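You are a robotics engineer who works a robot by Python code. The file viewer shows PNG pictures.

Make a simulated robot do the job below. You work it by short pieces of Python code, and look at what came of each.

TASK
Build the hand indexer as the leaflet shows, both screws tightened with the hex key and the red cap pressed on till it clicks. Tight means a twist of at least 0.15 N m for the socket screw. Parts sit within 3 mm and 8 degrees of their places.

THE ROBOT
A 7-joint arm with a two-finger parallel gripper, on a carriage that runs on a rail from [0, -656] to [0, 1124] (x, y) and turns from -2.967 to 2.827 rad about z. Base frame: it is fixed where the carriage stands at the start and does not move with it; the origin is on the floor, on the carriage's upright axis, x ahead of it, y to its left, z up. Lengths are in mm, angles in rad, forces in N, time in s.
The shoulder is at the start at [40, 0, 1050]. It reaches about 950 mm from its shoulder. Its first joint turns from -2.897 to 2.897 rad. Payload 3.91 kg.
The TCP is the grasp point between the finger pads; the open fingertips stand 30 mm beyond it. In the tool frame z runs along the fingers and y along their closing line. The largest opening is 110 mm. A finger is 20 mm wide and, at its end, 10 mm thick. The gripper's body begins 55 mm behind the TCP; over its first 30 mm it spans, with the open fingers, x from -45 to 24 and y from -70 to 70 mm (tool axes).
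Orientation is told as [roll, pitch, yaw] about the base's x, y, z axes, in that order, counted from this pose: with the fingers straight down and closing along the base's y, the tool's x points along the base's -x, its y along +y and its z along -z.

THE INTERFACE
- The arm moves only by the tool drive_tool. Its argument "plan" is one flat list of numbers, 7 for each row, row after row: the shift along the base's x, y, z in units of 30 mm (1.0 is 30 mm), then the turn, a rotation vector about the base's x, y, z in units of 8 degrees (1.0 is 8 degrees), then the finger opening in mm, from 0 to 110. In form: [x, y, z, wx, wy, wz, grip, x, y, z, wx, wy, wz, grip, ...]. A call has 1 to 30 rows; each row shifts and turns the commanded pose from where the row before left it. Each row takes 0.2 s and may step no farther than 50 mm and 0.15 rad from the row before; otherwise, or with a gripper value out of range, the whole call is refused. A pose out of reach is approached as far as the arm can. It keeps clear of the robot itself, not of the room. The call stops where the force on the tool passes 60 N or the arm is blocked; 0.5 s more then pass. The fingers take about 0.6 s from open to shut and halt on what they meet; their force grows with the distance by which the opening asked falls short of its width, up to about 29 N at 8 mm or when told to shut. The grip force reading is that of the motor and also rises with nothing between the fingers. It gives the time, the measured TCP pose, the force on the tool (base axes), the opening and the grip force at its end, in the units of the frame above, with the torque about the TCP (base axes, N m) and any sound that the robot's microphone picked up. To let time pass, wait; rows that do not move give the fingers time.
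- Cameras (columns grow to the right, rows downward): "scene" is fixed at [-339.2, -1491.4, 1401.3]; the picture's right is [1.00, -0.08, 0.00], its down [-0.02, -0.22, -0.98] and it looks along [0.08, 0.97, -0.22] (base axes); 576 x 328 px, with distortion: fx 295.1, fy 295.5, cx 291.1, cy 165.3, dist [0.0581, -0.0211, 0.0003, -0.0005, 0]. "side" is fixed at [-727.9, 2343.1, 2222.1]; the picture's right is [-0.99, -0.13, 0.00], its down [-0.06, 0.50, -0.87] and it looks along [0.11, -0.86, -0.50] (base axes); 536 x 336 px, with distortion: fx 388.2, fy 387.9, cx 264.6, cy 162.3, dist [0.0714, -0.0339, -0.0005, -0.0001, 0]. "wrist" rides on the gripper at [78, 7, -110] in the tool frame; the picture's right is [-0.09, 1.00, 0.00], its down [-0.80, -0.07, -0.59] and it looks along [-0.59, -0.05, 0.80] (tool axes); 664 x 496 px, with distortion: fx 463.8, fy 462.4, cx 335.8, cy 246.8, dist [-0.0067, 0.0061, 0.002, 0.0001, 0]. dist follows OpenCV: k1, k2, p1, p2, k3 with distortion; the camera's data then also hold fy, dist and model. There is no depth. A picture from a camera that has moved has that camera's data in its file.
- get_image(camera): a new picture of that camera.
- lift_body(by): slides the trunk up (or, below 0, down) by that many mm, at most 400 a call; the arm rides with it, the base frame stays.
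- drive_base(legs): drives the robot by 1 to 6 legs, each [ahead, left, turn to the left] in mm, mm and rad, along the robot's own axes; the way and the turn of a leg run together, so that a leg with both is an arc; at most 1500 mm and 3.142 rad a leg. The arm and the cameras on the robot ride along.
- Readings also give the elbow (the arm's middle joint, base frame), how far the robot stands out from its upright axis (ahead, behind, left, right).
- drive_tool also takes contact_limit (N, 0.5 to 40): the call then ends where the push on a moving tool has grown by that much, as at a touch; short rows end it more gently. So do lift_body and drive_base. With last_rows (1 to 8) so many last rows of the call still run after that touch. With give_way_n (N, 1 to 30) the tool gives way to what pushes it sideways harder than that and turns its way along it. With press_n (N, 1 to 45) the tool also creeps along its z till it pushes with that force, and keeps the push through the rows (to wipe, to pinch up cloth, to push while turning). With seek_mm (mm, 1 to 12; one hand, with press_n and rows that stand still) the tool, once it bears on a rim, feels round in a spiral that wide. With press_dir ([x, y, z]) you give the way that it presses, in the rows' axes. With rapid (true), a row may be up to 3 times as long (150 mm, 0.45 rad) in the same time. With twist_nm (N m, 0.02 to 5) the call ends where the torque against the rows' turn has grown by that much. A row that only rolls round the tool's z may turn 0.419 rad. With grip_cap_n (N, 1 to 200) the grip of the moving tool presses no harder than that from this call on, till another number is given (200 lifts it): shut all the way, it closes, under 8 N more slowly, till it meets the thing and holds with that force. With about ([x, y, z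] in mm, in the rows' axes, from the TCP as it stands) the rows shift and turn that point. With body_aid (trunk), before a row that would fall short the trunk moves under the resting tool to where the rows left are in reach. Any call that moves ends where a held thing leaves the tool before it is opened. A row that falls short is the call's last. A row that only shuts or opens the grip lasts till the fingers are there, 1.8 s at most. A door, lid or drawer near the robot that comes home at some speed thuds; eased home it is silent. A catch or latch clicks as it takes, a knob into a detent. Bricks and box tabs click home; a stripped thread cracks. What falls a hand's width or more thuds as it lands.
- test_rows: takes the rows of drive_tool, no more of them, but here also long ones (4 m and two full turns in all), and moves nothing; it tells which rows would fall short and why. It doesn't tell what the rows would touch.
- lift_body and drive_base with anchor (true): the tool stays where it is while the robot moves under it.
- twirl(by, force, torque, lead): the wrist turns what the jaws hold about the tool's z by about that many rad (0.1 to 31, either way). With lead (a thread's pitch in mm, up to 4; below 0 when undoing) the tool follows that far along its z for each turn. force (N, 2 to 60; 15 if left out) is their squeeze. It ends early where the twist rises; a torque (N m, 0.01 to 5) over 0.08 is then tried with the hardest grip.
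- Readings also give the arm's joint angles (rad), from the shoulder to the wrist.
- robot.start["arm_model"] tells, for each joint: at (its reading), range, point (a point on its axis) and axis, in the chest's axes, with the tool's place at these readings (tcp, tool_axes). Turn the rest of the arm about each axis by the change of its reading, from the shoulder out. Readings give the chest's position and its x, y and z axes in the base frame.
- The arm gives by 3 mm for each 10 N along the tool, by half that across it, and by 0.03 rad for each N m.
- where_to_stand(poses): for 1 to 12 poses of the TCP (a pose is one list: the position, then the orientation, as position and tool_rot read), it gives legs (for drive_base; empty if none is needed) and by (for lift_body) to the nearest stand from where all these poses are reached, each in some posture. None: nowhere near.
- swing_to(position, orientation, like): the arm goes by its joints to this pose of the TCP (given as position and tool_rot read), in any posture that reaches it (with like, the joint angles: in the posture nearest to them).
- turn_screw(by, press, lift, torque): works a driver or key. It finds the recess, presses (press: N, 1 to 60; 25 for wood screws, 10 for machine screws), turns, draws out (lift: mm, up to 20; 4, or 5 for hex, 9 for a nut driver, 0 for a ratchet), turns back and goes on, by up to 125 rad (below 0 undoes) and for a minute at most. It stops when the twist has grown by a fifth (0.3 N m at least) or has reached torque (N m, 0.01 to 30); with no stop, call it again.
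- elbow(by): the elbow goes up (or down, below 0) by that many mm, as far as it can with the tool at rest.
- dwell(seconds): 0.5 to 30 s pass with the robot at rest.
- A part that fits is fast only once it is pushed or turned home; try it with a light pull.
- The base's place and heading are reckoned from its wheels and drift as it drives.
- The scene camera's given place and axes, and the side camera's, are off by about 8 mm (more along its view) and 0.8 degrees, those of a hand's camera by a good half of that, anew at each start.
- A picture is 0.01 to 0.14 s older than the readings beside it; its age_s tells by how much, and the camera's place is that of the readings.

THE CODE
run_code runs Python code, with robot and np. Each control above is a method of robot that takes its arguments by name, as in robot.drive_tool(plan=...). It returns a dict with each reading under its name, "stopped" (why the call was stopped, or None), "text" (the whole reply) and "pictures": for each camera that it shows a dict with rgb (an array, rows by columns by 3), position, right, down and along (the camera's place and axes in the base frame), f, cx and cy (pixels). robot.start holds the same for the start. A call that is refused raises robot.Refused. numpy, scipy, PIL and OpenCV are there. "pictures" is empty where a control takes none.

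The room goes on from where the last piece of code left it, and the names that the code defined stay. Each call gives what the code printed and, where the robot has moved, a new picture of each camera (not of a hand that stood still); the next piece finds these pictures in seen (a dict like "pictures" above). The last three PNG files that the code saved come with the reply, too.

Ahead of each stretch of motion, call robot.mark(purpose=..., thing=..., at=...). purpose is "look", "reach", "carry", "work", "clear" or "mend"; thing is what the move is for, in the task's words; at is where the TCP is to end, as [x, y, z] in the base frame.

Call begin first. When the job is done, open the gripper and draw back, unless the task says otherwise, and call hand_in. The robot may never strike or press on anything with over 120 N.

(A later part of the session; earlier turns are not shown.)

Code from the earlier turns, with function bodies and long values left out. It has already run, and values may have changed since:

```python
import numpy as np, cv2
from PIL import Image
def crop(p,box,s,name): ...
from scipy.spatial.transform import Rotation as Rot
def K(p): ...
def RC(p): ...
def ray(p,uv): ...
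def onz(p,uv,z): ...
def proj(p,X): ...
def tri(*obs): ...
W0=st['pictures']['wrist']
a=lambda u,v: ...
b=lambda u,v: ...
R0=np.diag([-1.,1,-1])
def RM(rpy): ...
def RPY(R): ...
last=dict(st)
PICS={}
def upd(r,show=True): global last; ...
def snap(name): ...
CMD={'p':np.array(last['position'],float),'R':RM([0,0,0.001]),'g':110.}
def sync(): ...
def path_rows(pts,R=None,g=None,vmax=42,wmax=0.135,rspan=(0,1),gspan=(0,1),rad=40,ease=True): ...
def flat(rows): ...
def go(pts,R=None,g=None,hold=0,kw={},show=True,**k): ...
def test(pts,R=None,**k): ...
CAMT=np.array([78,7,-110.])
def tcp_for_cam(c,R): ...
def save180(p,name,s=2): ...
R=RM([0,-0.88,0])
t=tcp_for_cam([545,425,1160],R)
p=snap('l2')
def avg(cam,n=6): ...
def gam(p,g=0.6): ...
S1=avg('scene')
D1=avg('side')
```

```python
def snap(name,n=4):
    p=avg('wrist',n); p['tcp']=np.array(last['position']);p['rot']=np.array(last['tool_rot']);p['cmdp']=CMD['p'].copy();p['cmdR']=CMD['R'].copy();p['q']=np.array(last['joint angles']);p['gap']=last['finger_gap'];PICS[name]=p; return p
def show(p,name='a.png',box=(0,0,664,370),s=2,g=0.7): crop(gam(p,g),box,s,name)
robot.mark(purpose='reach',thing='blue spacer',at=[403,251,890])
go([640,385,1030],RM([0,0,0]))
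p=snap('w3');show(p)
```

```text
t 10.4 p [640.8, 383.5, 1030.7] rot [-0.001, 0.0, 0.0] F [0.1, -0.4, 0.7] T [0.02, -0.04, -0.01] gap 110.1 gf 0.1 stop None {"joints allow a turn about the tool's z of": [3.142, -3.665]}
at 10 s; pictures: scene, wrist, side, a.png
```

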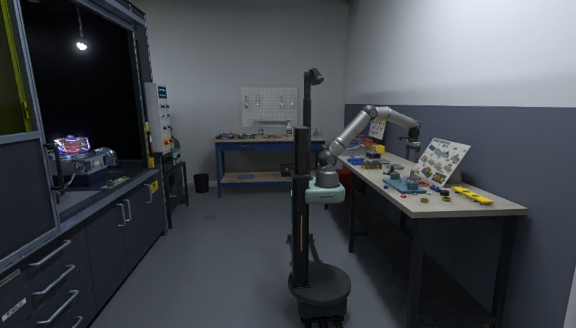

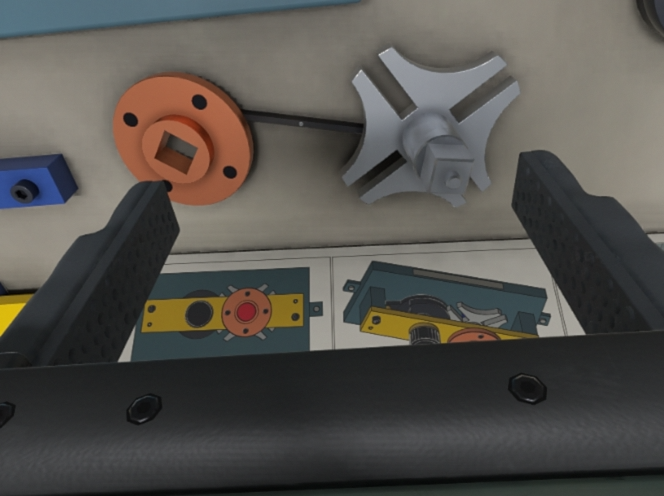

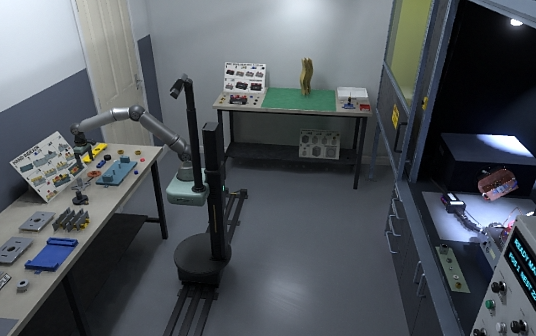

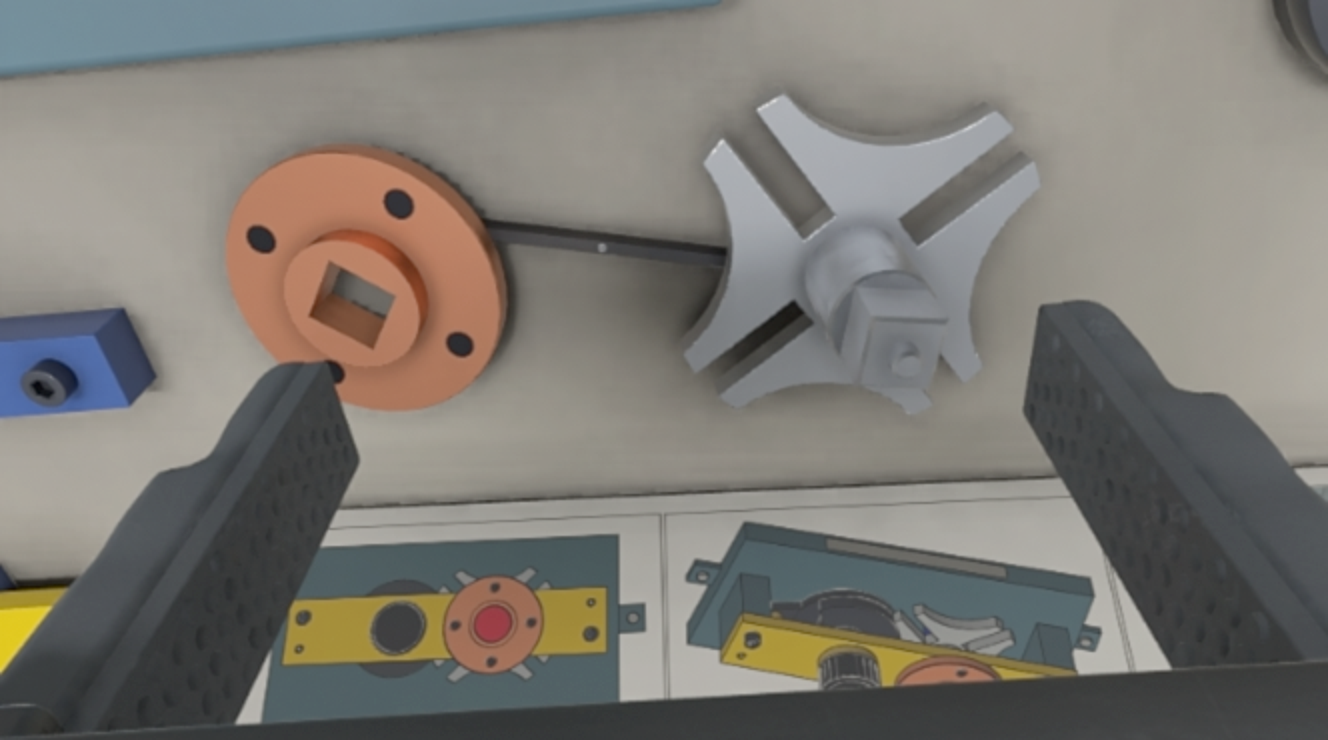

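```python
go([500,280,1030],RM([0,0,0]))
p=snap('w4');show(p)
```

```text
t 12.1 p [499.2, 282.8, 1033.5] rot [0.001, -0.002, 0.0] F [0.3, 0.8, 0.6] T [-0.01, -0.03, 0.01] gap 110.1 gf 0.2 stop None {"joints allow a turn about the tool's z of": [3.142, -4.014]}
at 12 s; pictures: scene, wrist, side, a.png
```

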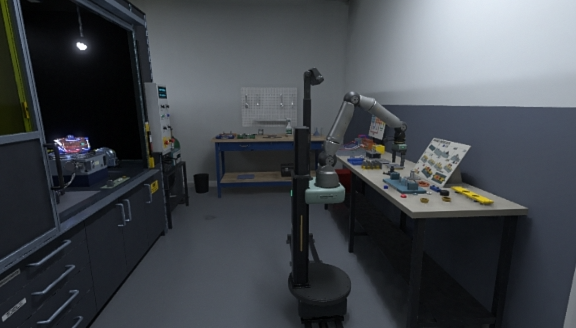

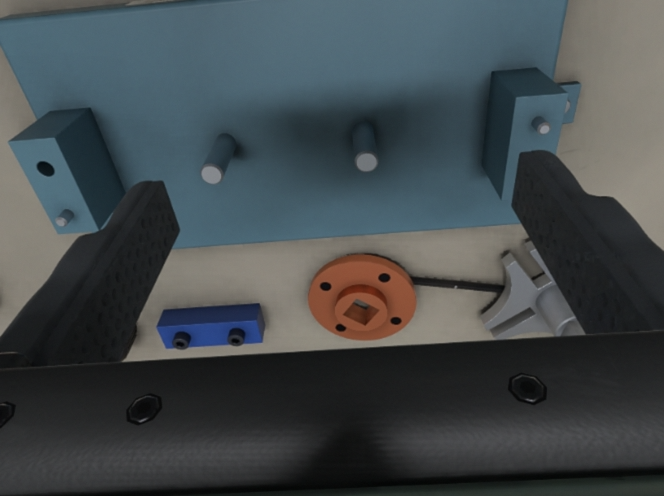

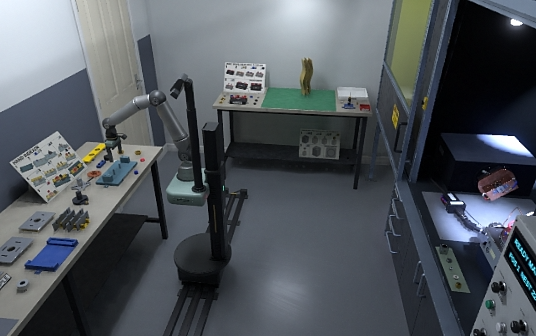

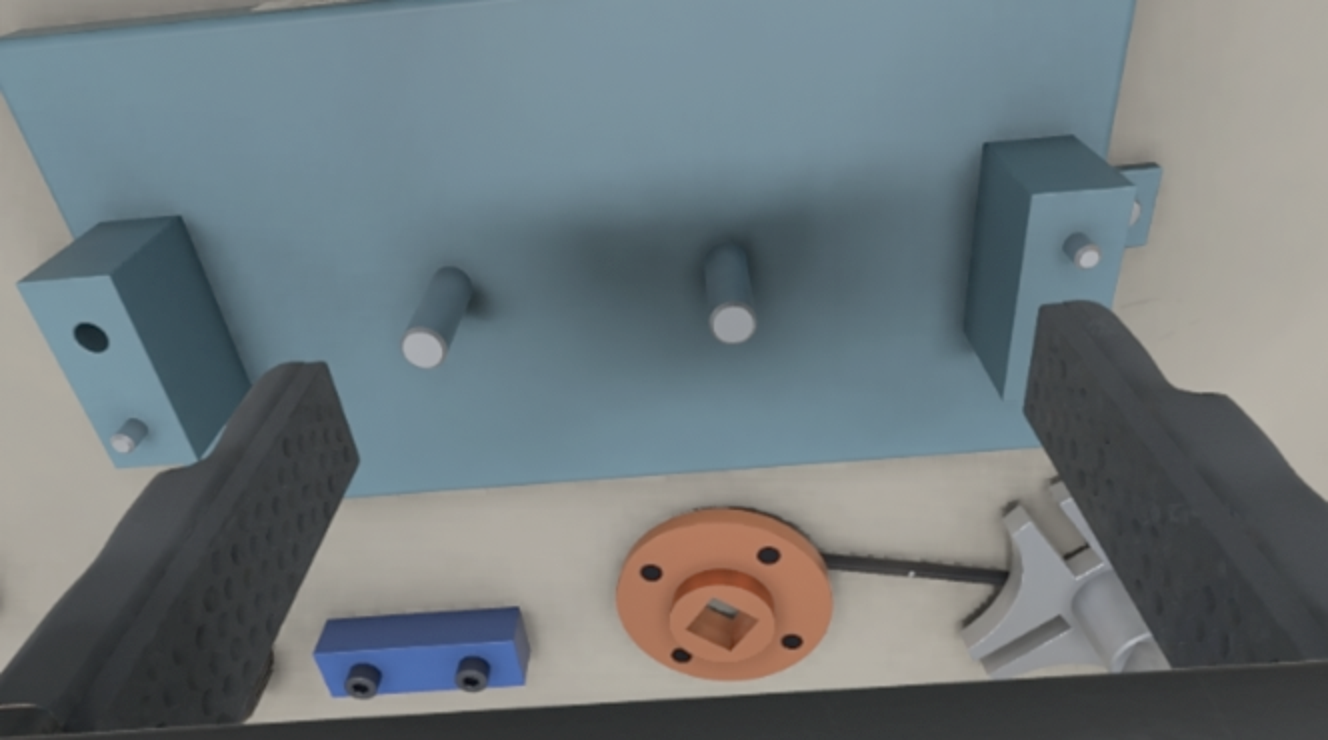

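```python
r=robot.get_image(camera='wrist');print(r['text'])
for k,p in PICS.items():
    if 'tcp' in p:
        R=RM(p['rot']);print(k,R.T@(p['position']-p['tcp']),(RC(p)@R).ravel(),p['tcp'])
F={ # pixel coords in the 2x pictures
'pinA':{'w1':(1076,136),'w2':(43,235),'w4':(423.5,348.5)},
'pinB':{'w1':(1309,116),'w2':(273,215),'w4':(733,324)},
'holeA':{'w1':(845,122),'w4':(91,337.5)},
'dowA':{'w1':(845,208),'w4':(121.5,443)},
'dowB':{'w2':(504,158),'w4':(1088,258)},
'd1':{'w1':(1196,353),'w2':(421,436),'w3':(398.5,204),'w4':(768,555.5)},
'd2':{'w2':(459.5,514.5),'w3':(460,344),'w4':(792,642)},
'd3':{'w3':(261,239),'w4':(651.5,573)},
'd4':{'w2':(374,529),'w4':(682,655.5)},
'kdot':{'w2':(551.5,455),'w3':(602,247),'w4':(912,573)},
'sc2':{'w1':(937,460),'w3':(42,387),'w4':(472,680)},
'sc1':{'w1':(846,466),'w4':(361,686.5)},
'pAc1':{'w1':(811,77),'w4':(18,283)},'pAc2':{'w1':(879,70),'w4':(108,275)},
'pBc1':{'w2':(465,111),'w4':(1031,194)},'pBc2':{'w2':(538,104),'w4':(1136,185)},
'startop':{'w2':(729,550),'w3':(907,364)},
}
px=lambda uv,s=2,o=(0,0):(o[0]+uv[0]/s-.5,o[1]+uv[1]/s-.5)
for n,o in F.items(): print(n,*tri(*[(PICS[k],px(uv)) for k,uv in o.items()]))
```

```text
taken
w1 [  78.987    6.236 -111.113] [-0.087  0.996 -0.001 -0.802 -0.071 -0.593 -0.591 -0.05   0.805] [ 501.3   75.5 1153.9]
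w2 [  78.287    6.338 -109.313] [-0.089  0.996 -0.003 -0.8   -0.073 -0.595 -0.593 -0.051  0.804] [ 508.5  429.7 1120.2]
l1 [  78.236    6.396 -111.425] [-0.088  0.996 -0.    -0.801 -0.071 -0.594 -0.592 -0.052  0.805] [ 655.8  443.  1109.2]
l2 [  78.901    7.545 -109.906] [-0.089  0.996  0.003 -0.802 -0.07  -0.592 -0.59  -0.056  0.806] [ 678.4  417.8 1148.6]
w3 [  77.6      7.888 -112.008] [-0.086  0.996 -0.001 -0.802 -0.07  -0.594 -0.592 -0.051  0.805] [ 640.8  383.5 1030.7]
w4 [  77.983    7.009 -108.549] [-0.088  0.996 -0.001 -0.8   -0.072 -0.595 -0.593 -0.052  0.804] [ 499.2  282.8 1033.5]
pinA [525.959 215.871 927.472] [0.7, 0.4, 1.1]
pinB [525.867 295.427 927.985] [1.0, 0.2, 1.2]
holeA [514.057 134.083 929.877] [0.9, 0.9]
dowA [541.457 133.551 937.543] [0.6, 0.6]
dowB [511.21  377.34  940.026] [0.4, 0.4]
d1 [644.562 305.609 881.428] [1.3, 0.6, 1.2, 0.3]
d2 [689.761 313.387 882.499] [1.1, 0.9, 0.3]
d3 [653.7   261.348 877.01 ] [0.3, 0.3]
d4 [694.238 269.688 881.933] [0.1, 0.1]
kdot [665.614 360.575 873.68 ] [1.1, 1.0, 0.5]
sc2 [686.231 187.706 894.89 ] [1.6, 1.3, 0.6]
sc1 [685.198 144.026 894.905] [0.9, 0.9]
pAc1 [498.604 122.386 928.862] [1.0, 1.0]
pAc2 [498.429 145.255 928.969] [1.1, 1.1]
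pBc1 [498.93  366.034 929.636] [0.4, 0.4]
pBc2 [498.488 389.055 931.001] [0.3, 0.3]
startop [677.998 439.099 936.54 ] [1.5, 1.5]
at 12 s; pictures: none, as the robot has not moved
```

```python
robot.mark(purpose='reach',thing='blue spacer',at=[412,237,902])
go([[425,243,1000],[412,237,945]],g=50,vmax=30)
p=snap('w5');show(p);print(p['position'])
```

```text
t 13.9 p [410.5, 235.3, 945.5] rot [0.001, -0.002, 0.0] F [0.1, -0.4, 0.1] T [0.0, -0.01, -0.02] gap 50.3 gf 0.0 stop None {"joints allow a turn about the tool's z of": [4.189, -4.014]}
[ 332.1  241.9 1055.3]
at 14 s; pictures: scene, wrist, side, a.png
```

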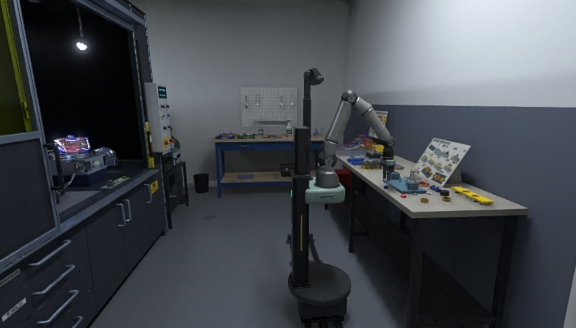

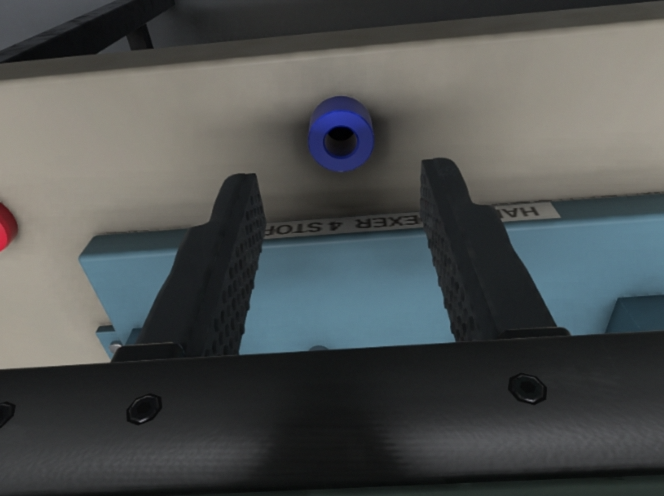

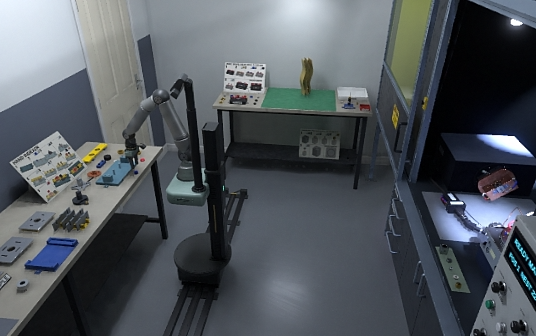

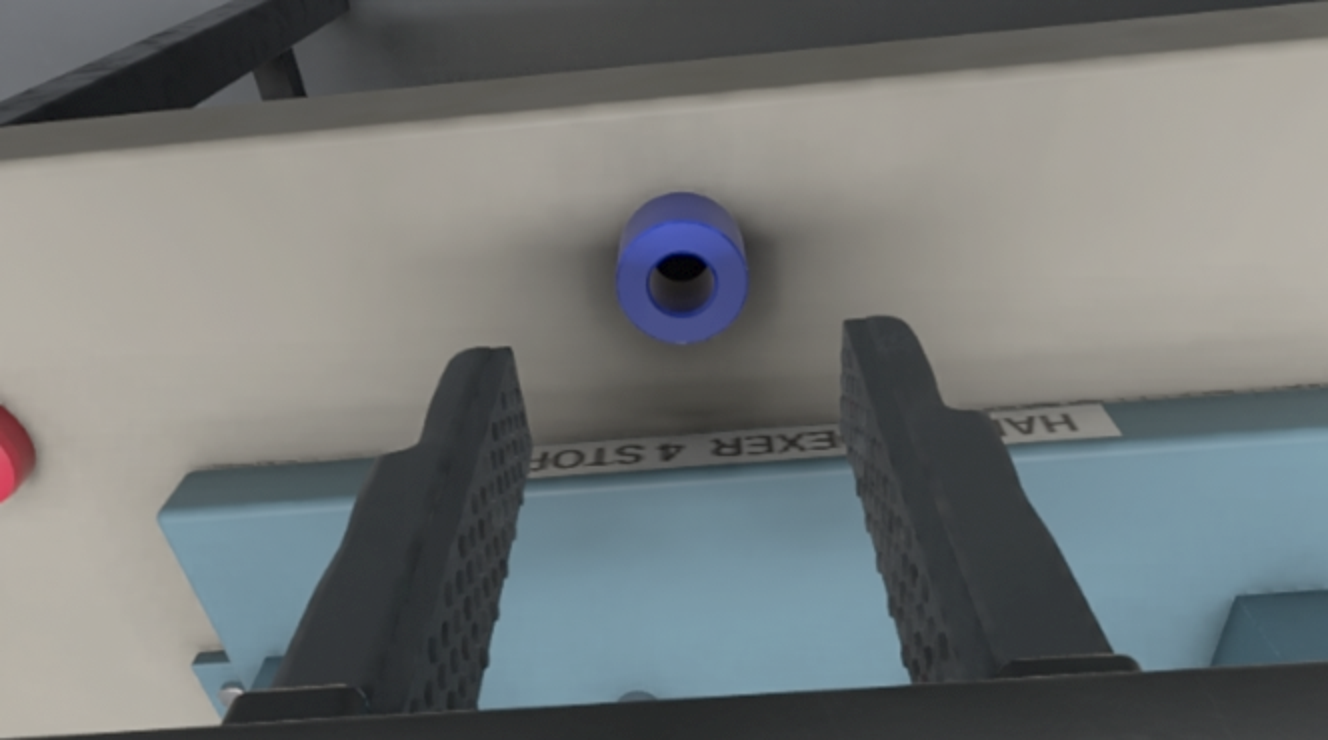

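```python
from PIL import ImageDraw
Ms=[RC(p)@RM(p['rot']) for p in PICS.values() if 'tcp' in p]
RCT0=Rot.from_matrix(np.mean(Ms,0)).as_matrix()  # rows: right, down, along in tool axes
TC0=np.array([78.2,6.9,-110.2])
def toolcam(Rc=None,tc=None):
    Rc=RCT0 if Rc is None else Rc;tc=TC0 if tc is None else tc
    q={k:W0[k] for k in('f','fy','cx','cy','dist')};q.update(right=Rc[0],down=Rc[1],along=Rc[2],position=tc);return q
def tiles(items,name,s=8,h=22,g=0.6,cols=4):
    ims=[]
    for it in items:
        p,(u,v)=it[:2];u0=int(round(u))-h;v0=int(round(v))-h
        im=Image.fromarray(gam(p,g)).crop((u0,v0,u0+2*h,v0+2*h)).resize((2*h*s,2*h*s),Image.BICUBIC);d=ImageDraw.Draw(im)
        for (x,y) in (it[2] if len(it)>2 else [(u,v)]):
            X=(x-u0+.5)*s;Y=(y-v0+.5)*s;d.ellipse((X-1.5,Y-1.5,X+1.5,Y+1.5),fill=(255,0,0))
        d.text((2,2),f'{u0},{v0}',fill=(255,255,0));ims.append(im)
    w=2*h*s;out=Image.new('RGB',(w*min(cols,len(ims)),w*((len(ims)-1)//cols+1)))
    for i,im in enumerate(ims): out.paste(im,((i%cols)*w,(i//cols)*w))
    out.save(name)
tc=toolcam();its=[]
for k,g in(('l1',55),('w5',25.1)):
    for sg in(-1,1):
        uv=proj(tc,[[10,sg*g,30],[-10,sg*g,30]]);print(uv);its.append((PICS[k],uv.mean(0),uv))
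tiles(its,'a.png',s=7,h=48,cols=2,g=.45)
```

```text
[[170.872 175.342]
 [187.235 224.307]]
[[501.415 148.667]
 [494.482 201.282]]
[[258.263 168.151]
 [268.631 218.11 ]]
[[409.151 155.97 ]
 [408.885 207.596]]
at 14 s; pictures: a.png
```

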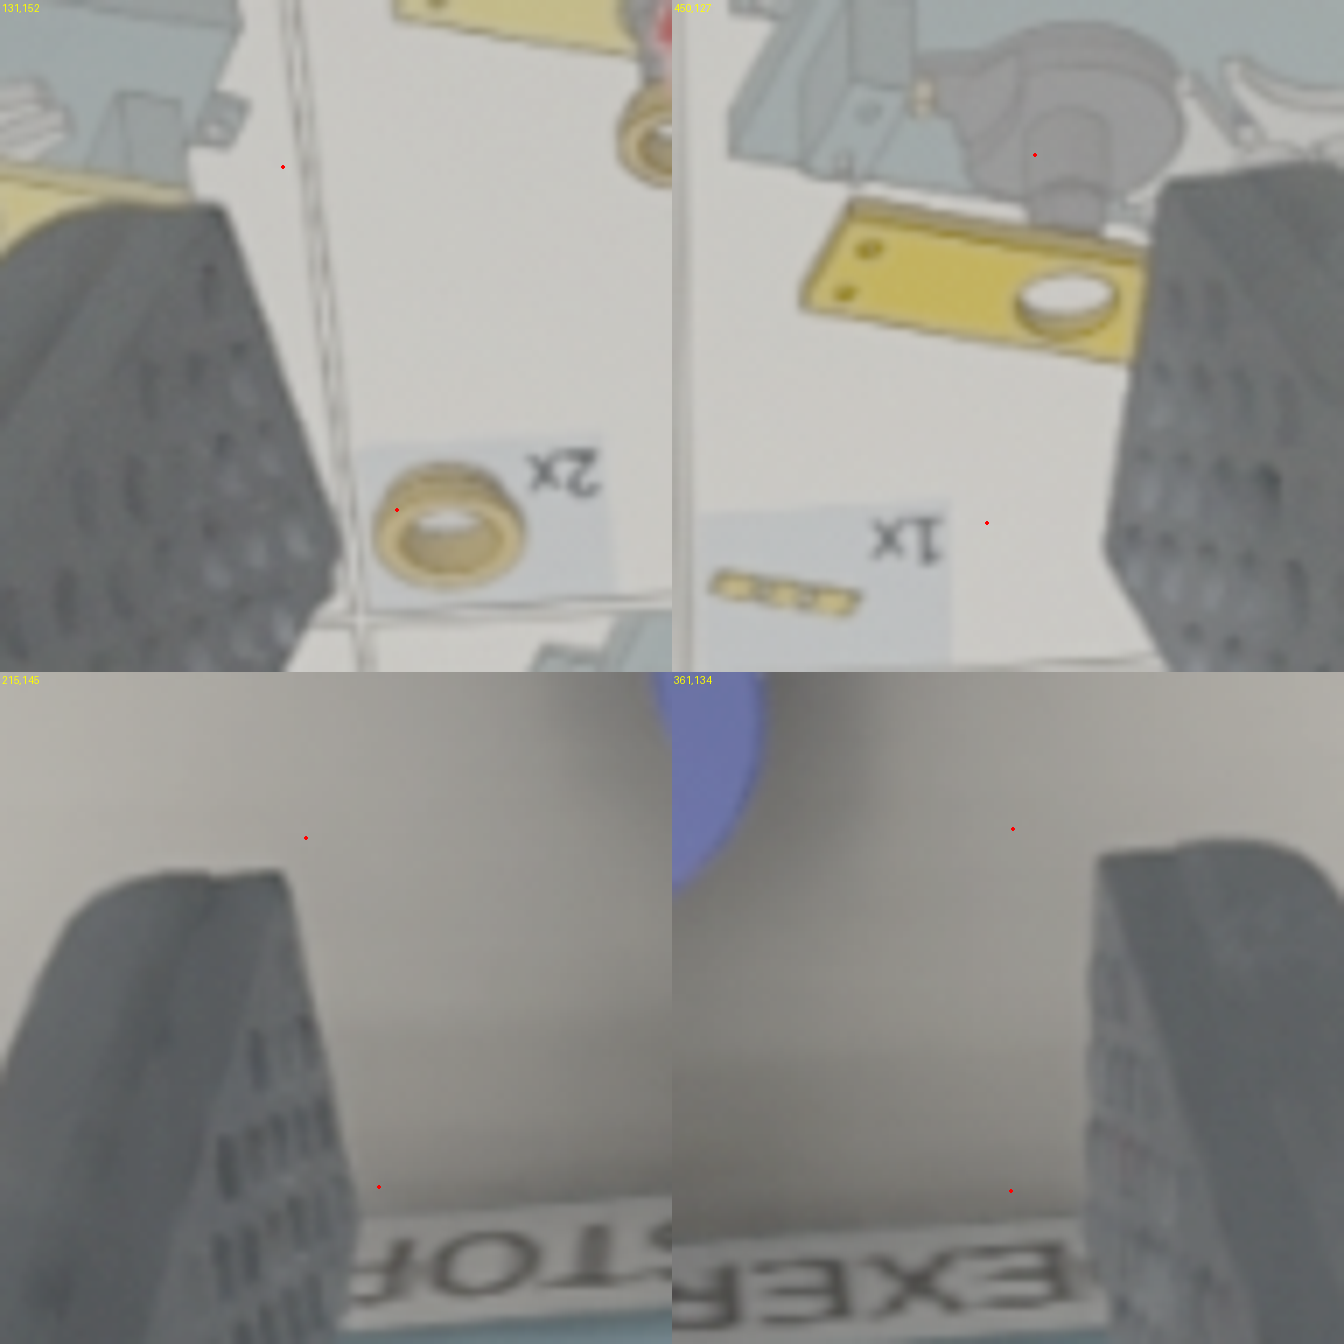

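```python
from scipy.optimize import least_squares
FING=[(110.1,-1,1,(162.2,180.6)),(110.1,-1,-1,(179.5,229.8)),(110.1,1,1,(519.6,152.4)),(110.1,1,-1,(511.1,205.1)),(50.3,-1,1,(255.4,172.9)),(50.3,-1,-1,(266.1,223.5)),(50.3,1,1,(421.2,159.8))]
OBS={n:{k:px(uv) for k,uv in o.items()} for n,o in F.items()}
OBS['holeB']={'w2':px((523,232.5))}
fx,fy,cx,cy=W0['f'],W0['fy'],W0['cx'],W0['cy'];k1,k2,p1,p2,_=W0['dist']
def pj(c):
    c=np.atleast_2d(c);x=c[:,0]/c[:,2];y=c[:,1]/c[:,2];r2=x*x+y*y;d=1+k1*r2+k2*r2*r2
    return np.c_[fx*(x*d+2*p1*x*y+p2*(r2+2*x*x))+cx,fy*(y*d+p1*(r2+2*y*y)+2*p2*x*y)+cy]
def prior(p):
    R1=RM(p['rot']);R2=Rot.from_matrix(RC(p).T@RCT0).as_matrix();R=Rot.from_matrix([R1,R2]).mean().as_matrix()
    return (p['tcp']+p['position']-R2@TC0)/2,R
HE={'R':RCT0.copy(),'t':TC0.copy()};PT={};POSE={}
LEVEL=[['pAc1','pAc2','pBc1','pBc2','holeA','holeB'],['pinA','pinB'],['dowA','dowB'],['sc1','sc2']]
def BA(verbose=True):
    ks=sorted({k for o in OBS.values() for k in o});ns=list(OBS);pr={k:prior(PICS[k]) for k in ks}
    X0=[PT[n] if n in PT else (tri(*[(PICS[k],uv) for k,uv in OBS[n].items()])[0] if len(OBS[n])>1 else onz(PICS[list(OBS[n])[0]],list(OBS[n].values())[0],925)) for n in ns]
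    def un(x):
        Rc=Rot.from_rotvec(x[:3]*.01).as_matrix()@RCT0;t=TC0+x[3:6]
        ps={k:(pr[k][0]+x[9+6*i:12+6*i],Rot.from_rotvec(x[12+6*i:15+6*i]*.01).as_matrix()@pr[k][1]) for i,k in enumerate(ks)}
        return Rc,t,ps,dict(zip(ns,x[9+6*len(ks):].reshape(-1,3)))
    def res(x,det=False):
        Rc,t,ps,X=un(x);r=[x[:3]/.8,Rc@x[3:6]/[4,4,8],x[6:9]/[1,1,.5]];dd={}
        for g,sy,sx,uv in FING: r.append((pj(Rc@(np.array([sx*(10+x[6]),sy*(g/2+x[7]),30+x[8]])-t))[0]-uv)/.5);dd[('f',g,sy,sx)]=r[-1]*.5
        for i,k in enumerate(ks): r.append(x[9+6*i:15+6*i]/[.6,.6,.6,.1,.1,.1])
        for n in ns:
            for k,uv in OBS[n].items(): r.append((pj(Rc@(ps[k][1].T@(X[n]-ps[k][0])-t))[0]-uv)/.35);dd[(n,k)]=r[-1]*.35
        for L in LEVEL:
            z=np.array([X[n][2] for n in L if n in X]);r.append((z-z.mean())/.1)
        return dd if det else np.concatenate(r)
    s=least_squares(res,np.r_[np.zeros(9+6*len(ks)),np.ravel(X0)],loss='soft_l1',f_scale=2)
    Rc,t,ps,X=un(s.x);HE.update(R=Rc,t=t);PT.update(X);POSE.update(ps)
    if verbose:
        sd=np.sqrt(np.diag(np.linalg.pinv(s.jac.T@s.jac)))
        print('cost',s.cost,'he',s.x[:9],'sd',sd[:9])
        for i,k in enumerate(ks): print(k,ps[k][0],RPY(ps[k][1]),'d',s.x[9+6*i:12+6*i],'-cmd',ps[k][0]-PICS[k].get('cmdp',ps[k][0]))
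        for n in ns: print(n,X[n])
        print({k:v.round(1) for k,v in res(s.x,True).items() if np.abs(v).max()>.7})
BA()
```

```text
cost 20.47957676827077 he [ 0.625 -0.317 -0.044 -2.603 -2.11   9.862 -0.447  0.7   -0.058] sd [0.376 0.173 0.112 0.582 0.284 0.787 0.083 0.186 0.5  ]
w1 [ 501.21    75.465 1154.556] [-0.001 -0.     0.002] d [0.337 0.187 0.23 ] -cmd [0. 0. 0.]
w2 [ 508.546  429.853 1119.924] [-0.001 -0.     0.002] d [0.032 0.336 0.132] -cmd [0. 0. 0.]
w3 [ 640.95   383.779 1031.516] [-0.001  0.     0.001] d [-0.142 -0.305 -0.076] -cmd [ 0.95  -1.221  1.516]
w4 [ 499.155  282.65  1032.429] [ 0.001 -0.003 -0.001] d [-0.218 -0.216 -0.289] -cmd [-0.845  2.65   2.429]
pinA [530.758 214.493 918.53 ]
pinB [530.786 294.156 918.565]
holeA [518.747 132.484 920.668]
dowA [545.6   132.31  929.532]
dowB [515.808 376.234 929.577]
d1 [648.874 304.399 873.618]
d2 [693.149 312.334 875.253]
d3 [656.913 260.177 869.488]
d4 [701.112 268.022 871.465]
kdot [669.216 359.231 866.358]
sc2 [690.135 186.651 887.256]
sc1 [689.86  142.796 887.26 ]
pAc1 [503.055 121.252 920.595]
pAc2 [502.946 144.007 920.605]
pBc1 [503.068 364.577 920.57 ]
pBc2 [502.93  387.999 920.632]
startop [682.194 437.605 927.339]
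holeB [543.065 375.883 920.614]
{('pBc1', 'w2'): array([-0.8, -0. ])}
at 14 s; pictures: none, as the robot has not moved
```

```python
from scipy.ndimage import map_coordinates, gaussian_filter
def cam(k,pose=None):
    p=PICS[k];t,R=pose if pose is not None else POSE.get(k) or prior(p)
    q=dict(p);M=HE['R']@R.T;q.update(right=M[0],down=M[1],along=M[2],position=t+R@HE['t'],T=t,Rt=R);return q
def P2(c,X): return pj((np.atleast_2d(X)-c['position'])@RC(c).T)
def circ(x,y,z,r,a0=0,a1=360,n=48,Rm=None):
    a=np.radians(np.linspace(a0,a1,n));v=np.c_[r*np.cos(a),r*np.sin(a),0*a]
    return np.array([x,y,z])+(v if Rm is None else v@Rm.T)
def seg(a,b,n=14,m=.12): return np.array(a,float)+np.linspace(m,1-m,n)[:,None]*(np.array(b,float)-np.array(a,float))
def edgefit(cams,model,x0,wins=(5,3,2,1.5),reg=None,thr=1.2):
    # model(x,i)-> list of 3D polylines for camera i
    if isinstance(cams,dict): cams=[cams]
    ims=[gaussian_filter(255*(c['rgb']/255.)**.8,(.5,.5,0)) for c in cams];x=np.array(x0,float)
    for w in wins:
        data=[]
        for i,c in enumerate(cams):
            U=[P2(c,L) for L in model(x,i)];T=np.vstack([np.gradient(u,axis=0) for u in U]);U=np.vstack(U)
            N=np.c_[-T[:,1],T[:,0]];N/=np.linalg.norm(N,axis=1)[:,None]+1e-9
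            s=np.arange(-w-.5,w+.51,.125);Q=U[:,None]+s[None,:,None]*N[:,None]
            V=np.stack([map_coordinates(ims[i][...,ch],[Q[...,1],Q[...,0]],order=3,mode='nearest') for ch in range(3)],-1)
            G=np.linalg.norm(np.gradient(V,.125,axis=1),axis=2);j=G.argmax(1);gm=G.max(1)
            ok=(j>0)&(j<len(s)-1)&(gm>thr)&(U[:,0]>2)&(U[:,0]<661)&(U[:,1]>2)&(U[:,1]<366-U[:,0]*.06)
            data.append((U+s[j][:,None]*N,N,ok))
        def res(x):
            r=[(((np.vstack([P2(c,L) for L in model(x,i)])-E)*N).sum(1))[ok] for i,(c,(E,N,ok)) in enumerate(zip(cams,data))]
            if reg: r.append(np.array(reg(x))*.3)
            return np.concatenate(r)
        so=least_squares(res,x,loss='cauchy',f_scale=.4);x=so.x
    print('fit',x,'medres %.2f'%np.median(np.abs(so.fun)),'n',len(so.fun),'in',int((np.abs(so.fun)<.6).sum()));return x
def overlay(c,Ls,name='a.png',pad=25,g=.6,size=900):
    U=np.vstack([P2(c,L) for L in Ls]);b=np.r_[np.maximum(U.min(0)-pad,0),np.minimum(U.max(0)+pad,[664,496])].astype(int)
    s=max(2,min(9,int(size/max(b[2]-b[0],b[3]-b[1]))))
    im=Image.fromarray(gam(c,g)).crop(tuple(b));im=im.resize((im.width*s,im.height*s),Image.BICUBIC);d=ImageDraw.Draw(im)
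    for x,y in U:
        X=(x-b[0]+.5)*s;Y=(y-b[1]+.5)*s;d.ellipse((X-1,Y-1,X+1,Y+1),fill=(0,255,0))
    d.text((2,2),f'{b[0]},{b[1]} x{s}',fill=(255,255,0));im.save(name)
ZT=860.5
c=cam('w5');print(c['T']);q=onz(c,px((682,283)),ZT+18);print(q)
m=lambda x,i:[circ(x[0],x[1],ZT+x[2],x[3]),circ(x[0],x[1],ZT+x[2],x[4]),circ(x[0],x[1],ZT,x[3],110,250,24)]
x=edgefit(c,m,[q[0],q[1],18,13,6.8]);overlay(c,m(x,0))
```

```text
[410.583 235.144 945.431]
[409.214 235.89  878.5  ]
fit [410.088 235.8    17.324  12.493   6.912] medres 0.21 n 112 in 88
at 14 s; pictures: a.png
```

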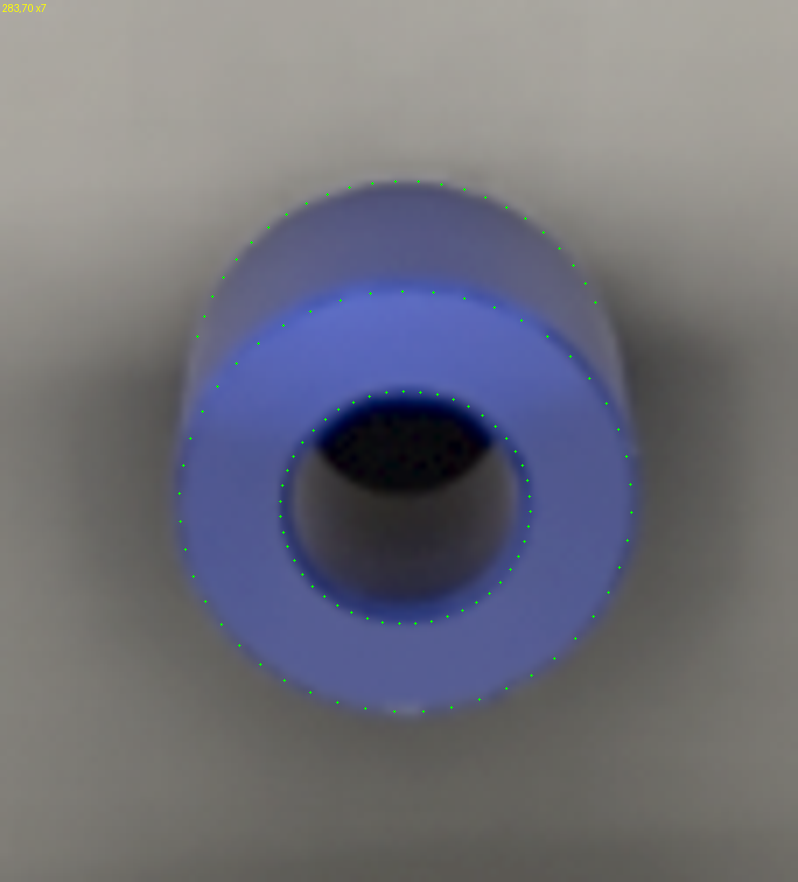

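```python
def grip(g,n=1,**kw):
    r=upd(robot.drive_tool(plan=flat([[0]*6+[g]]*n),**kw));CMD['g']=g;return r
def rel(d,**k): return go(CMD['p']+np.array(d,float),**k)
robot.mark(purpose='reach',thing='blue spacer',at=[410,236,895])
rel([-0.8,0.3,-50],vmax=20)
grip(0,grip_cap_n=15)
p=snap('w6');show(p);c=cam('w6');print(c['T'],CMD['p'])
```

```text
t 15.2 p [410.4, 237.4, 895.6] rot [-0.001, 0.0, 0.0] F [0.0, -0.9, 1.0] T [0.02, 0.02, -0.01] gap 50.3 gf 0.0 stop None {"joints allow a turn about the tool's z of": [4.189, -4.014]}
t 16.5 p [410.2, 237.2, 895.5] rot [-0.001, -0.002, 0.0] F [-0.4, -0.7, 0.3] T [-0.03, -0.04, 0.0] gap 25.1 gf 13.4 stop None {'mean force': [0.12, -0.14, -0.18], "joints allow a turn about the tool's z of": [4.189, -4.014]}
[411.081 236.811 894.499] [411.2 237.3 895. ]
at 17 s; pictures: scene, wrist, side, a.png
```

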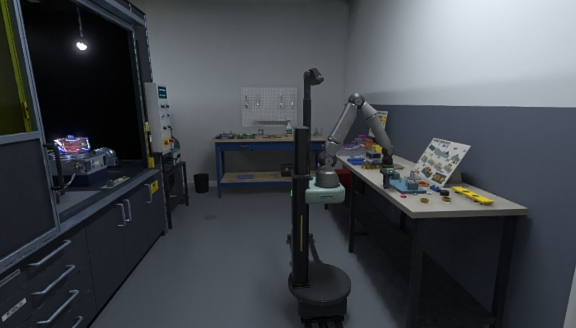

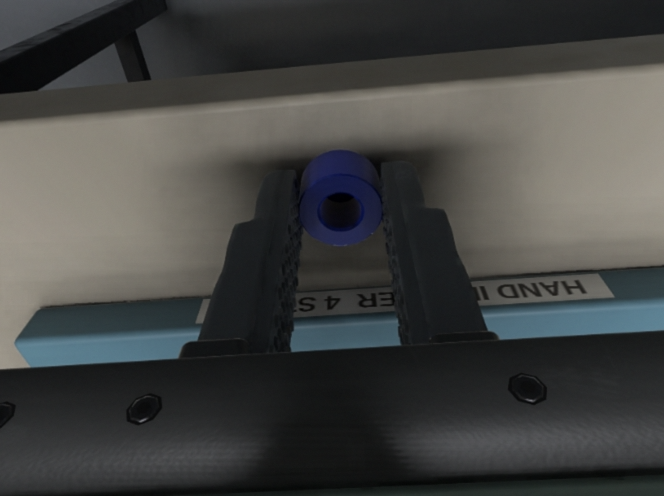

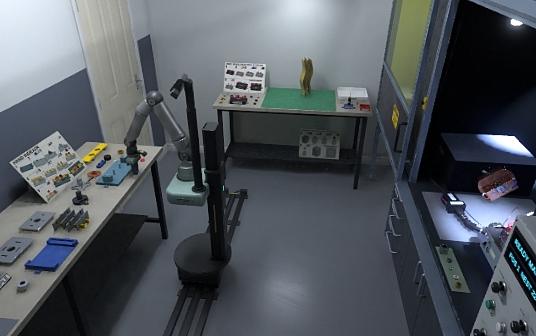

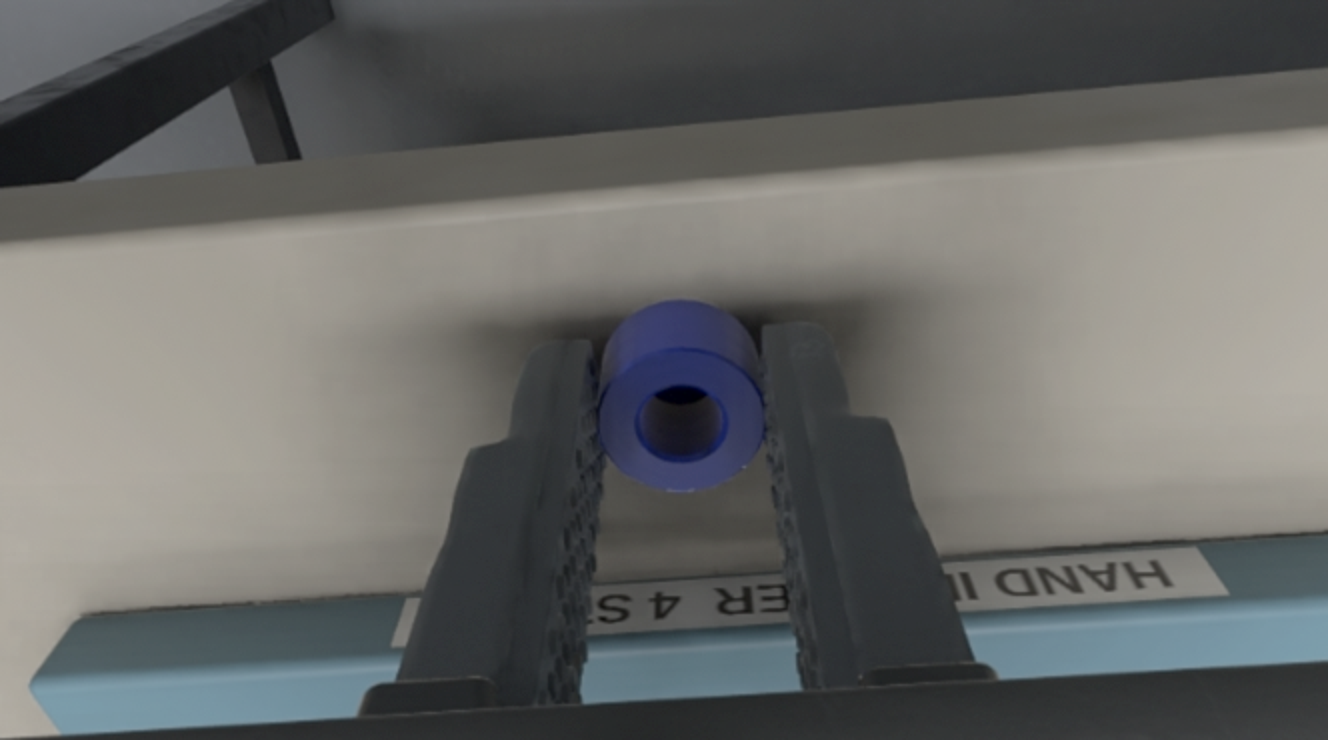

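```python
def tcam(k): return cam(k,(np.zeros(3),R0))   # hand frame: base-like axes for an unturned hand, origin at the TCP
m=lambda x,i:[circ(x[0],x[1],x[2]+x[5],x[3],-100,100),circ(x[0],x[1],x[2]+x[5],x[4]),circ(x[0],x[1],x[2],x[3],110,250,24)]
x=edgefit(tcam('w6'),m,[-.5,0,-34.5,13,6.9,17.3],reg=lambda x:[(x[2]+34.5)/.1])
robot.mark(purpose='carry',thing='blue spacer',at=[531,294,910])
go([[411,237,975],[531,294.2,985],[531,294.2,962]],vmax=35)
p=snap('w7');show(p);c=cam('w7');print(c['T'],CMD['p'])
x=edgefit(tcam('w7'),m,x,reg=lambda x:[(x[2]+34.5)/.1]);overlay(tcam('w7'),m(x,0),'b.png')
```

```text
fit [ -0.677   0.009 -34.5    12.54    6.952  17.186] medres 0.26 n 120 in 87
t 18.6 p [531.8, 290.6, 961.2] rot [-0.001, -0.002, 0.0] F [-0.3, -0.2, 0.0] T [0.03, 0.0, 0.01] gap 25.1 gf 13.0 stop None {"joints allow a turn about the tool's z of": [3.84, -4.014]}
[531.287 291.227 960.972] [531.  294.2 962. ]
fit [ -1.093   0.053 -34.5    12.206   6.876  17.892] medres 0.25 n 117 in 89
at 19 s; pictures: scene, wrist, side, a.png, b.png
```

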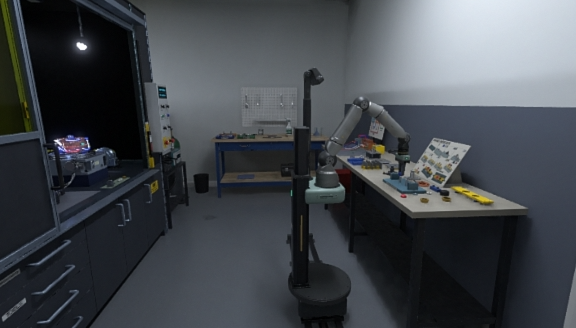

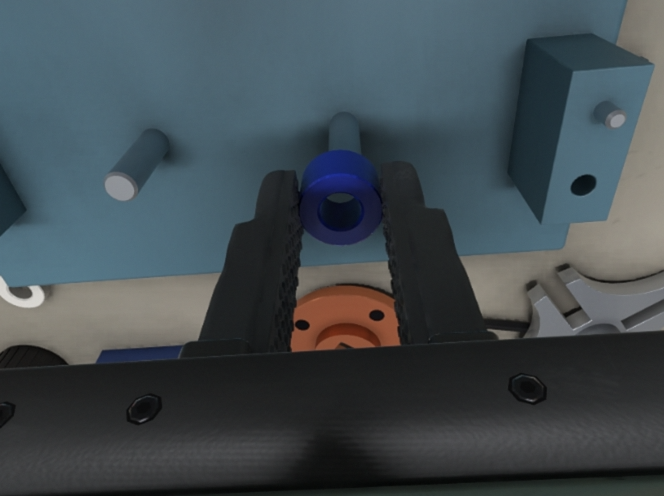

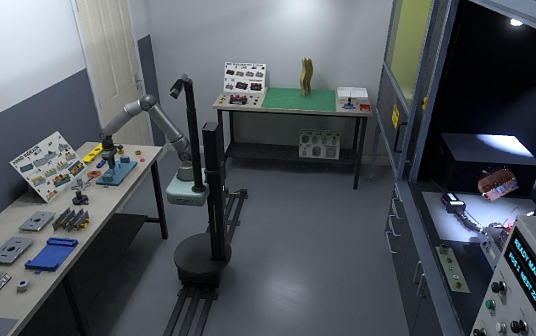

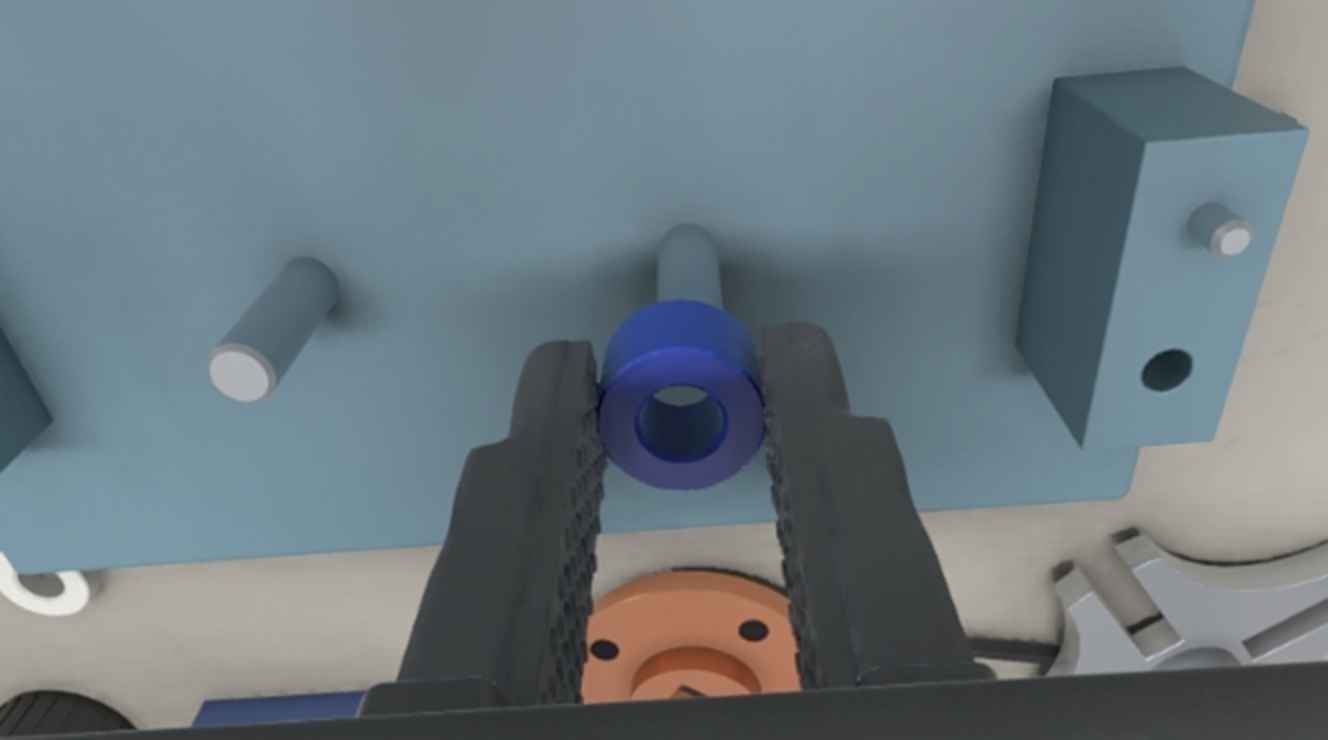

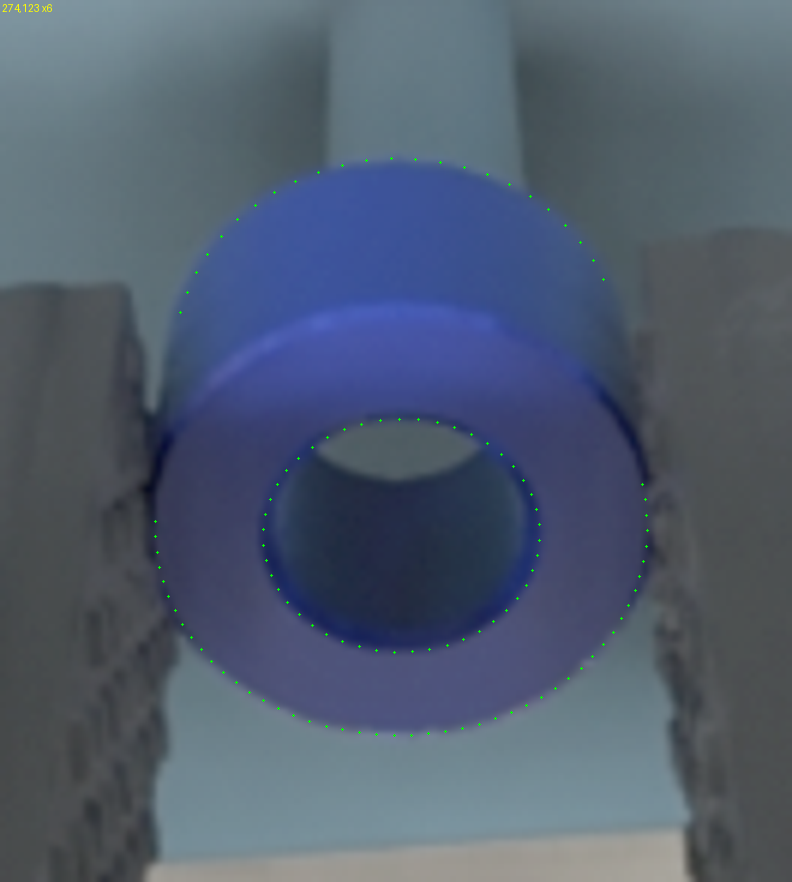

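```python
def addobs(k,d,s=2,o=(0,0)):
    for n,uv in d.items(): OBS.setdefault(n,{})[k]=px(uv,s,o)
addobs('w7',{'pinA':(240.5,374),'dowB':(1235,241),'holeB':(1167,369.5),'pBc1':(1146,143),'pBc2':(1308,129),'d1':(753,631),'d3':(604.5,650)})
RAD={'pinA':5.2,'pinB':5.2,'dowA':2.1,'dowB':2.1,'holeA':3.9,'holeB':3.9,'d1':4,'d2':4,'d3':4,'d4':4}
import io,contextlib
def refine(n,k,uv=None,wins=(2,1.2,1)):
    c=cam(k);q=onz(c,OBS[n][k] if uv is None else uv,PT[n][2])
    with contextlib.redirect_stdout(io.StringIO()):
        x=edgefit(c,lambda x,i:[circ(x[0],x[1],q[2],x[2],n=32)],[q[0],q[1],RAD[n]],wins=wins)
    return P2(c,[x[0],x[1],q[2]])[0],x[2]
for n in RAD:
    for k in OBS[n]:
        uv,r=refine(n,k);print(n,k,uv-OBS[n][k],round(r,2))
        if np.abs(uv-OBS[n][k]).max()<.8: OBS[n][k]=tuple(uv)
BA()
```

```text
pinA w1 [0.724 0.352] 5.03
pinA w2 [-0.945  1.292] 5.08
pinA w4 [-0.378  0.876] 5.07
pinA w7 [-0.621  1.433] 4.98
pinB w1 [1.719 0.493] 5.07
pinB w2 [0.049 1.046] 5.07
pinB w4 [0.278 0.566] 5.11
dowA w1 [0.771 0.344] 2.06
dowA w4 [0.519 0.251] 2.95
dowB w2 [-0.033  0.799] 2.02
dowB w4 [0.683 0.663] 2.05
dowB w7 [0.132 0.452] 2.02
holeA w1 [-0.199  0.635] 4.09
holeA w4 [0.22  0.211] 4.14
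holeB w2 [0.127 0.344] 4.05
holeB w7 [0.017 0.644] 4.18
d1 w1 [-0.07  0.19] 4.26
d1 w2 [-0.168 -0.048] 4.12
d1 w3 [0.176 0.147] 4.24
d1 w4 [0.387 0.081] 4.27
d1 w7 [0.274 0.011] 4.31
d2 w2 [-0.091  0.097] 4.06
d2 w3 [0.011 0.289] 4.24
d2 w4 [ 0.009 -0.099] 4.19
d3 w3 [0.14  0.343] 4.21
d3 w4 [-0.067 -0.008] 4.21
d3 w7 [0.115 0.116] 4.26
d4 w2 [0.149 0.278] 3.81
d4 w4 [-0.211  0.125] 4.08
cost 29.92192796942784 he [ 0.227 -0.225 -0.023 -3.131 -2.009  9.561 -0.466  0.703 -0.053] sd [0.312 0.168 0.111 0.512 0.277 0.771 0.082 0.187 0.5  ]
w1 [ 501.205   75.111 1154.556] [-0.001 -0.     0.002] d [ 0.332 -0.168  0.23 ] -cmd [0. 0. 0.]
w2 [ 508.606  429.889 1119.888] [-0.001  0.     0.002] d [0.092 0.372 0.096] -cmd [0. 0. 0.]
w3 [ 640.663  383.679 1031.109] [-0.001  0.     0.001] d [-0.429 -0.405 -0.483] -cmd [ 0.663 -1.321  1.109]
w4 [ 498.933  282.38  1032.078] [ 0.001 -0.003 -0.001] d [-0.439 -0.485 -0.641] -cmd [-1.067  2.38   2.078]
w7 [531.718 291.991 961.817] [ 0.    -0.002  0.001] d [0.43  0.764 0.846] -cmd [ 0.718 -2.209 -0.183]
pinA [530.047 214.299 918.322]
pinB [530.244 293.889 918.32 ]
holeA [518.368 132.01  920.182]
dowA [545.02  132.362 929.409]
dowB [515.509 376.136 929.461]
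d1 [648.361 304.042 872.357]
d2 [693.002 311.837 873.56 ]
d3 [656.5   259.633 868.183]
d4 [701.76  267.232 869.116]
kdot [668.777 358.932 864.879]
sc2 [689.467 186.108 886.183]
sc1 [689.125 142.261 886.186]
pAc1 [502.411 120.796 920.129]
pAc2 [502.318 143.58  920.138]
pBc1 [502.624 364.227 920.089]
pBc2 [502.553 387.704 920.133]
startop [681.898 437.577 926.227]
holeB [542.595 376.134 920.17 ]
{('pinB', 'w4'): array([-0.4, -0.7]), ('dowA', 'w1'): array([ 0.1, -0.7]), ('pBc1', 'w2'): array([-1. ,  0.2])}
at 19 s; pictures: none, as the robot has not moved
```

```python
for n in ('pinA','pinB'):
    for k in OBS[n]: OBS[n][k]=tuple(refine(n,k)[0])
uv,r=refine('dowA','w4',np.array(OBS['dowA']['w4'])+[-.7,.5],wins=(.8,.7));print(r,uv-OBS['dowA']['w4']);OBS['dowA']['w4']=tuple(uv)
BA()
c=cam('w7')
def cyl_sil(c,x,y,z0,z1,r,n=14):
    d=np.array([x,y])-c['position'][:2];L=np.linalg.norm(d);d/=L;s=r/L;o=[]
    for sg in(-1,1):
        q=np.array([x,y])+r*(sg*np.array([-d[1],d[0]])*np.sqrt(1-s*s)-d*s);o.append(seg([*q,z0],[*q,z1],n))
    return o
B=PT['pinB'];A=PT['pinA']
m=lambda x,i:cyl_sil(c,B[0],x[0],880,905,x[1])+[circ(B[0],x[0],x[2],x[1],100,260,16)]+cyl_sil(c,A[0],x[3],880,916,x[1])+[circ(A[0],x[3],x[2],x[1],50,210,16)]
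x=edgefit(c,m,[B[1],6,876,A[1]]);overlay(c,m(x,0))
```

```text
1.988726192160268 [-0.933  1.32 ]
cost 19.10348643895576 he [ 0.163 -0.201 -0.037 -3.216 -1.981  9.511 -0.469  0.705 -0.052] sd [0.312 0.163 0.111 0.513 0.269 0.771 0.082 0.187 0.499]
w1 [ 501.394   75.004 1154.424] [-0.002 -0.     0.002] d [ 0.521 -0.275  0.098] -cmd [0. 0. 0.]
w2 [ 508.569  429.909 1119.847] [-0.    -0.     0.002] d [0.055 0.391 0.055] -cmd [0. 0. 0.]
w3 [ 640.712  383.691 1031.025] [-0.001  0.     0.001] d [-0.38  -0.393 -0.567] -cmd [ 0.712 -1.309  1.025]
w4 [ 498.911  282.463 1032.259] [ 0.001 -0.003 -0.001] d [-0.462 -0.402 -0.46 ] -cmd [-1.089  2.463  2.259]
w7 [531.554 292.002 962.019] [ 0.    -0.001  0.001] d [0.267 0.775 1.047] -cmd [ 0.554 -2.198  0.019]
pinA [530.196 214.061 918.895]
pinB [530.29  294.128 918.918]
holeA [518.376 131.864 920.134]
dowA [545.221 131.967 929.827]
dowB [515.317 376.111 929.818]
d1 [648.393 304.    872.133]
d2 [692.913 311.845 873.479]
d3 [656.466 259.602 868.073]
d4 [701.434 267.278 869.211]
kdot [668.695 358.946 864.813]
sc2 [689.528 185.976 885.935]
sc1 [689.236 142.109 885.936]
pAc1 [502.411 120.631 920.08 ]
pAc2 [502.32  143.432 920.087]
pBc1 [502.555 364.369 920.05 ]
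pBc2 [502.485 387.867 920.103]
startop [681.89  437.568 926.121]
holeB [542.546 376.251 920.134]
{('pBc1', 'w2'): array([-1. ,  0.3])}
fit [294.007   5.994 878.828 214.106] medres 0.12 n 85 in 83
at 19 s; pictures: a.png
```

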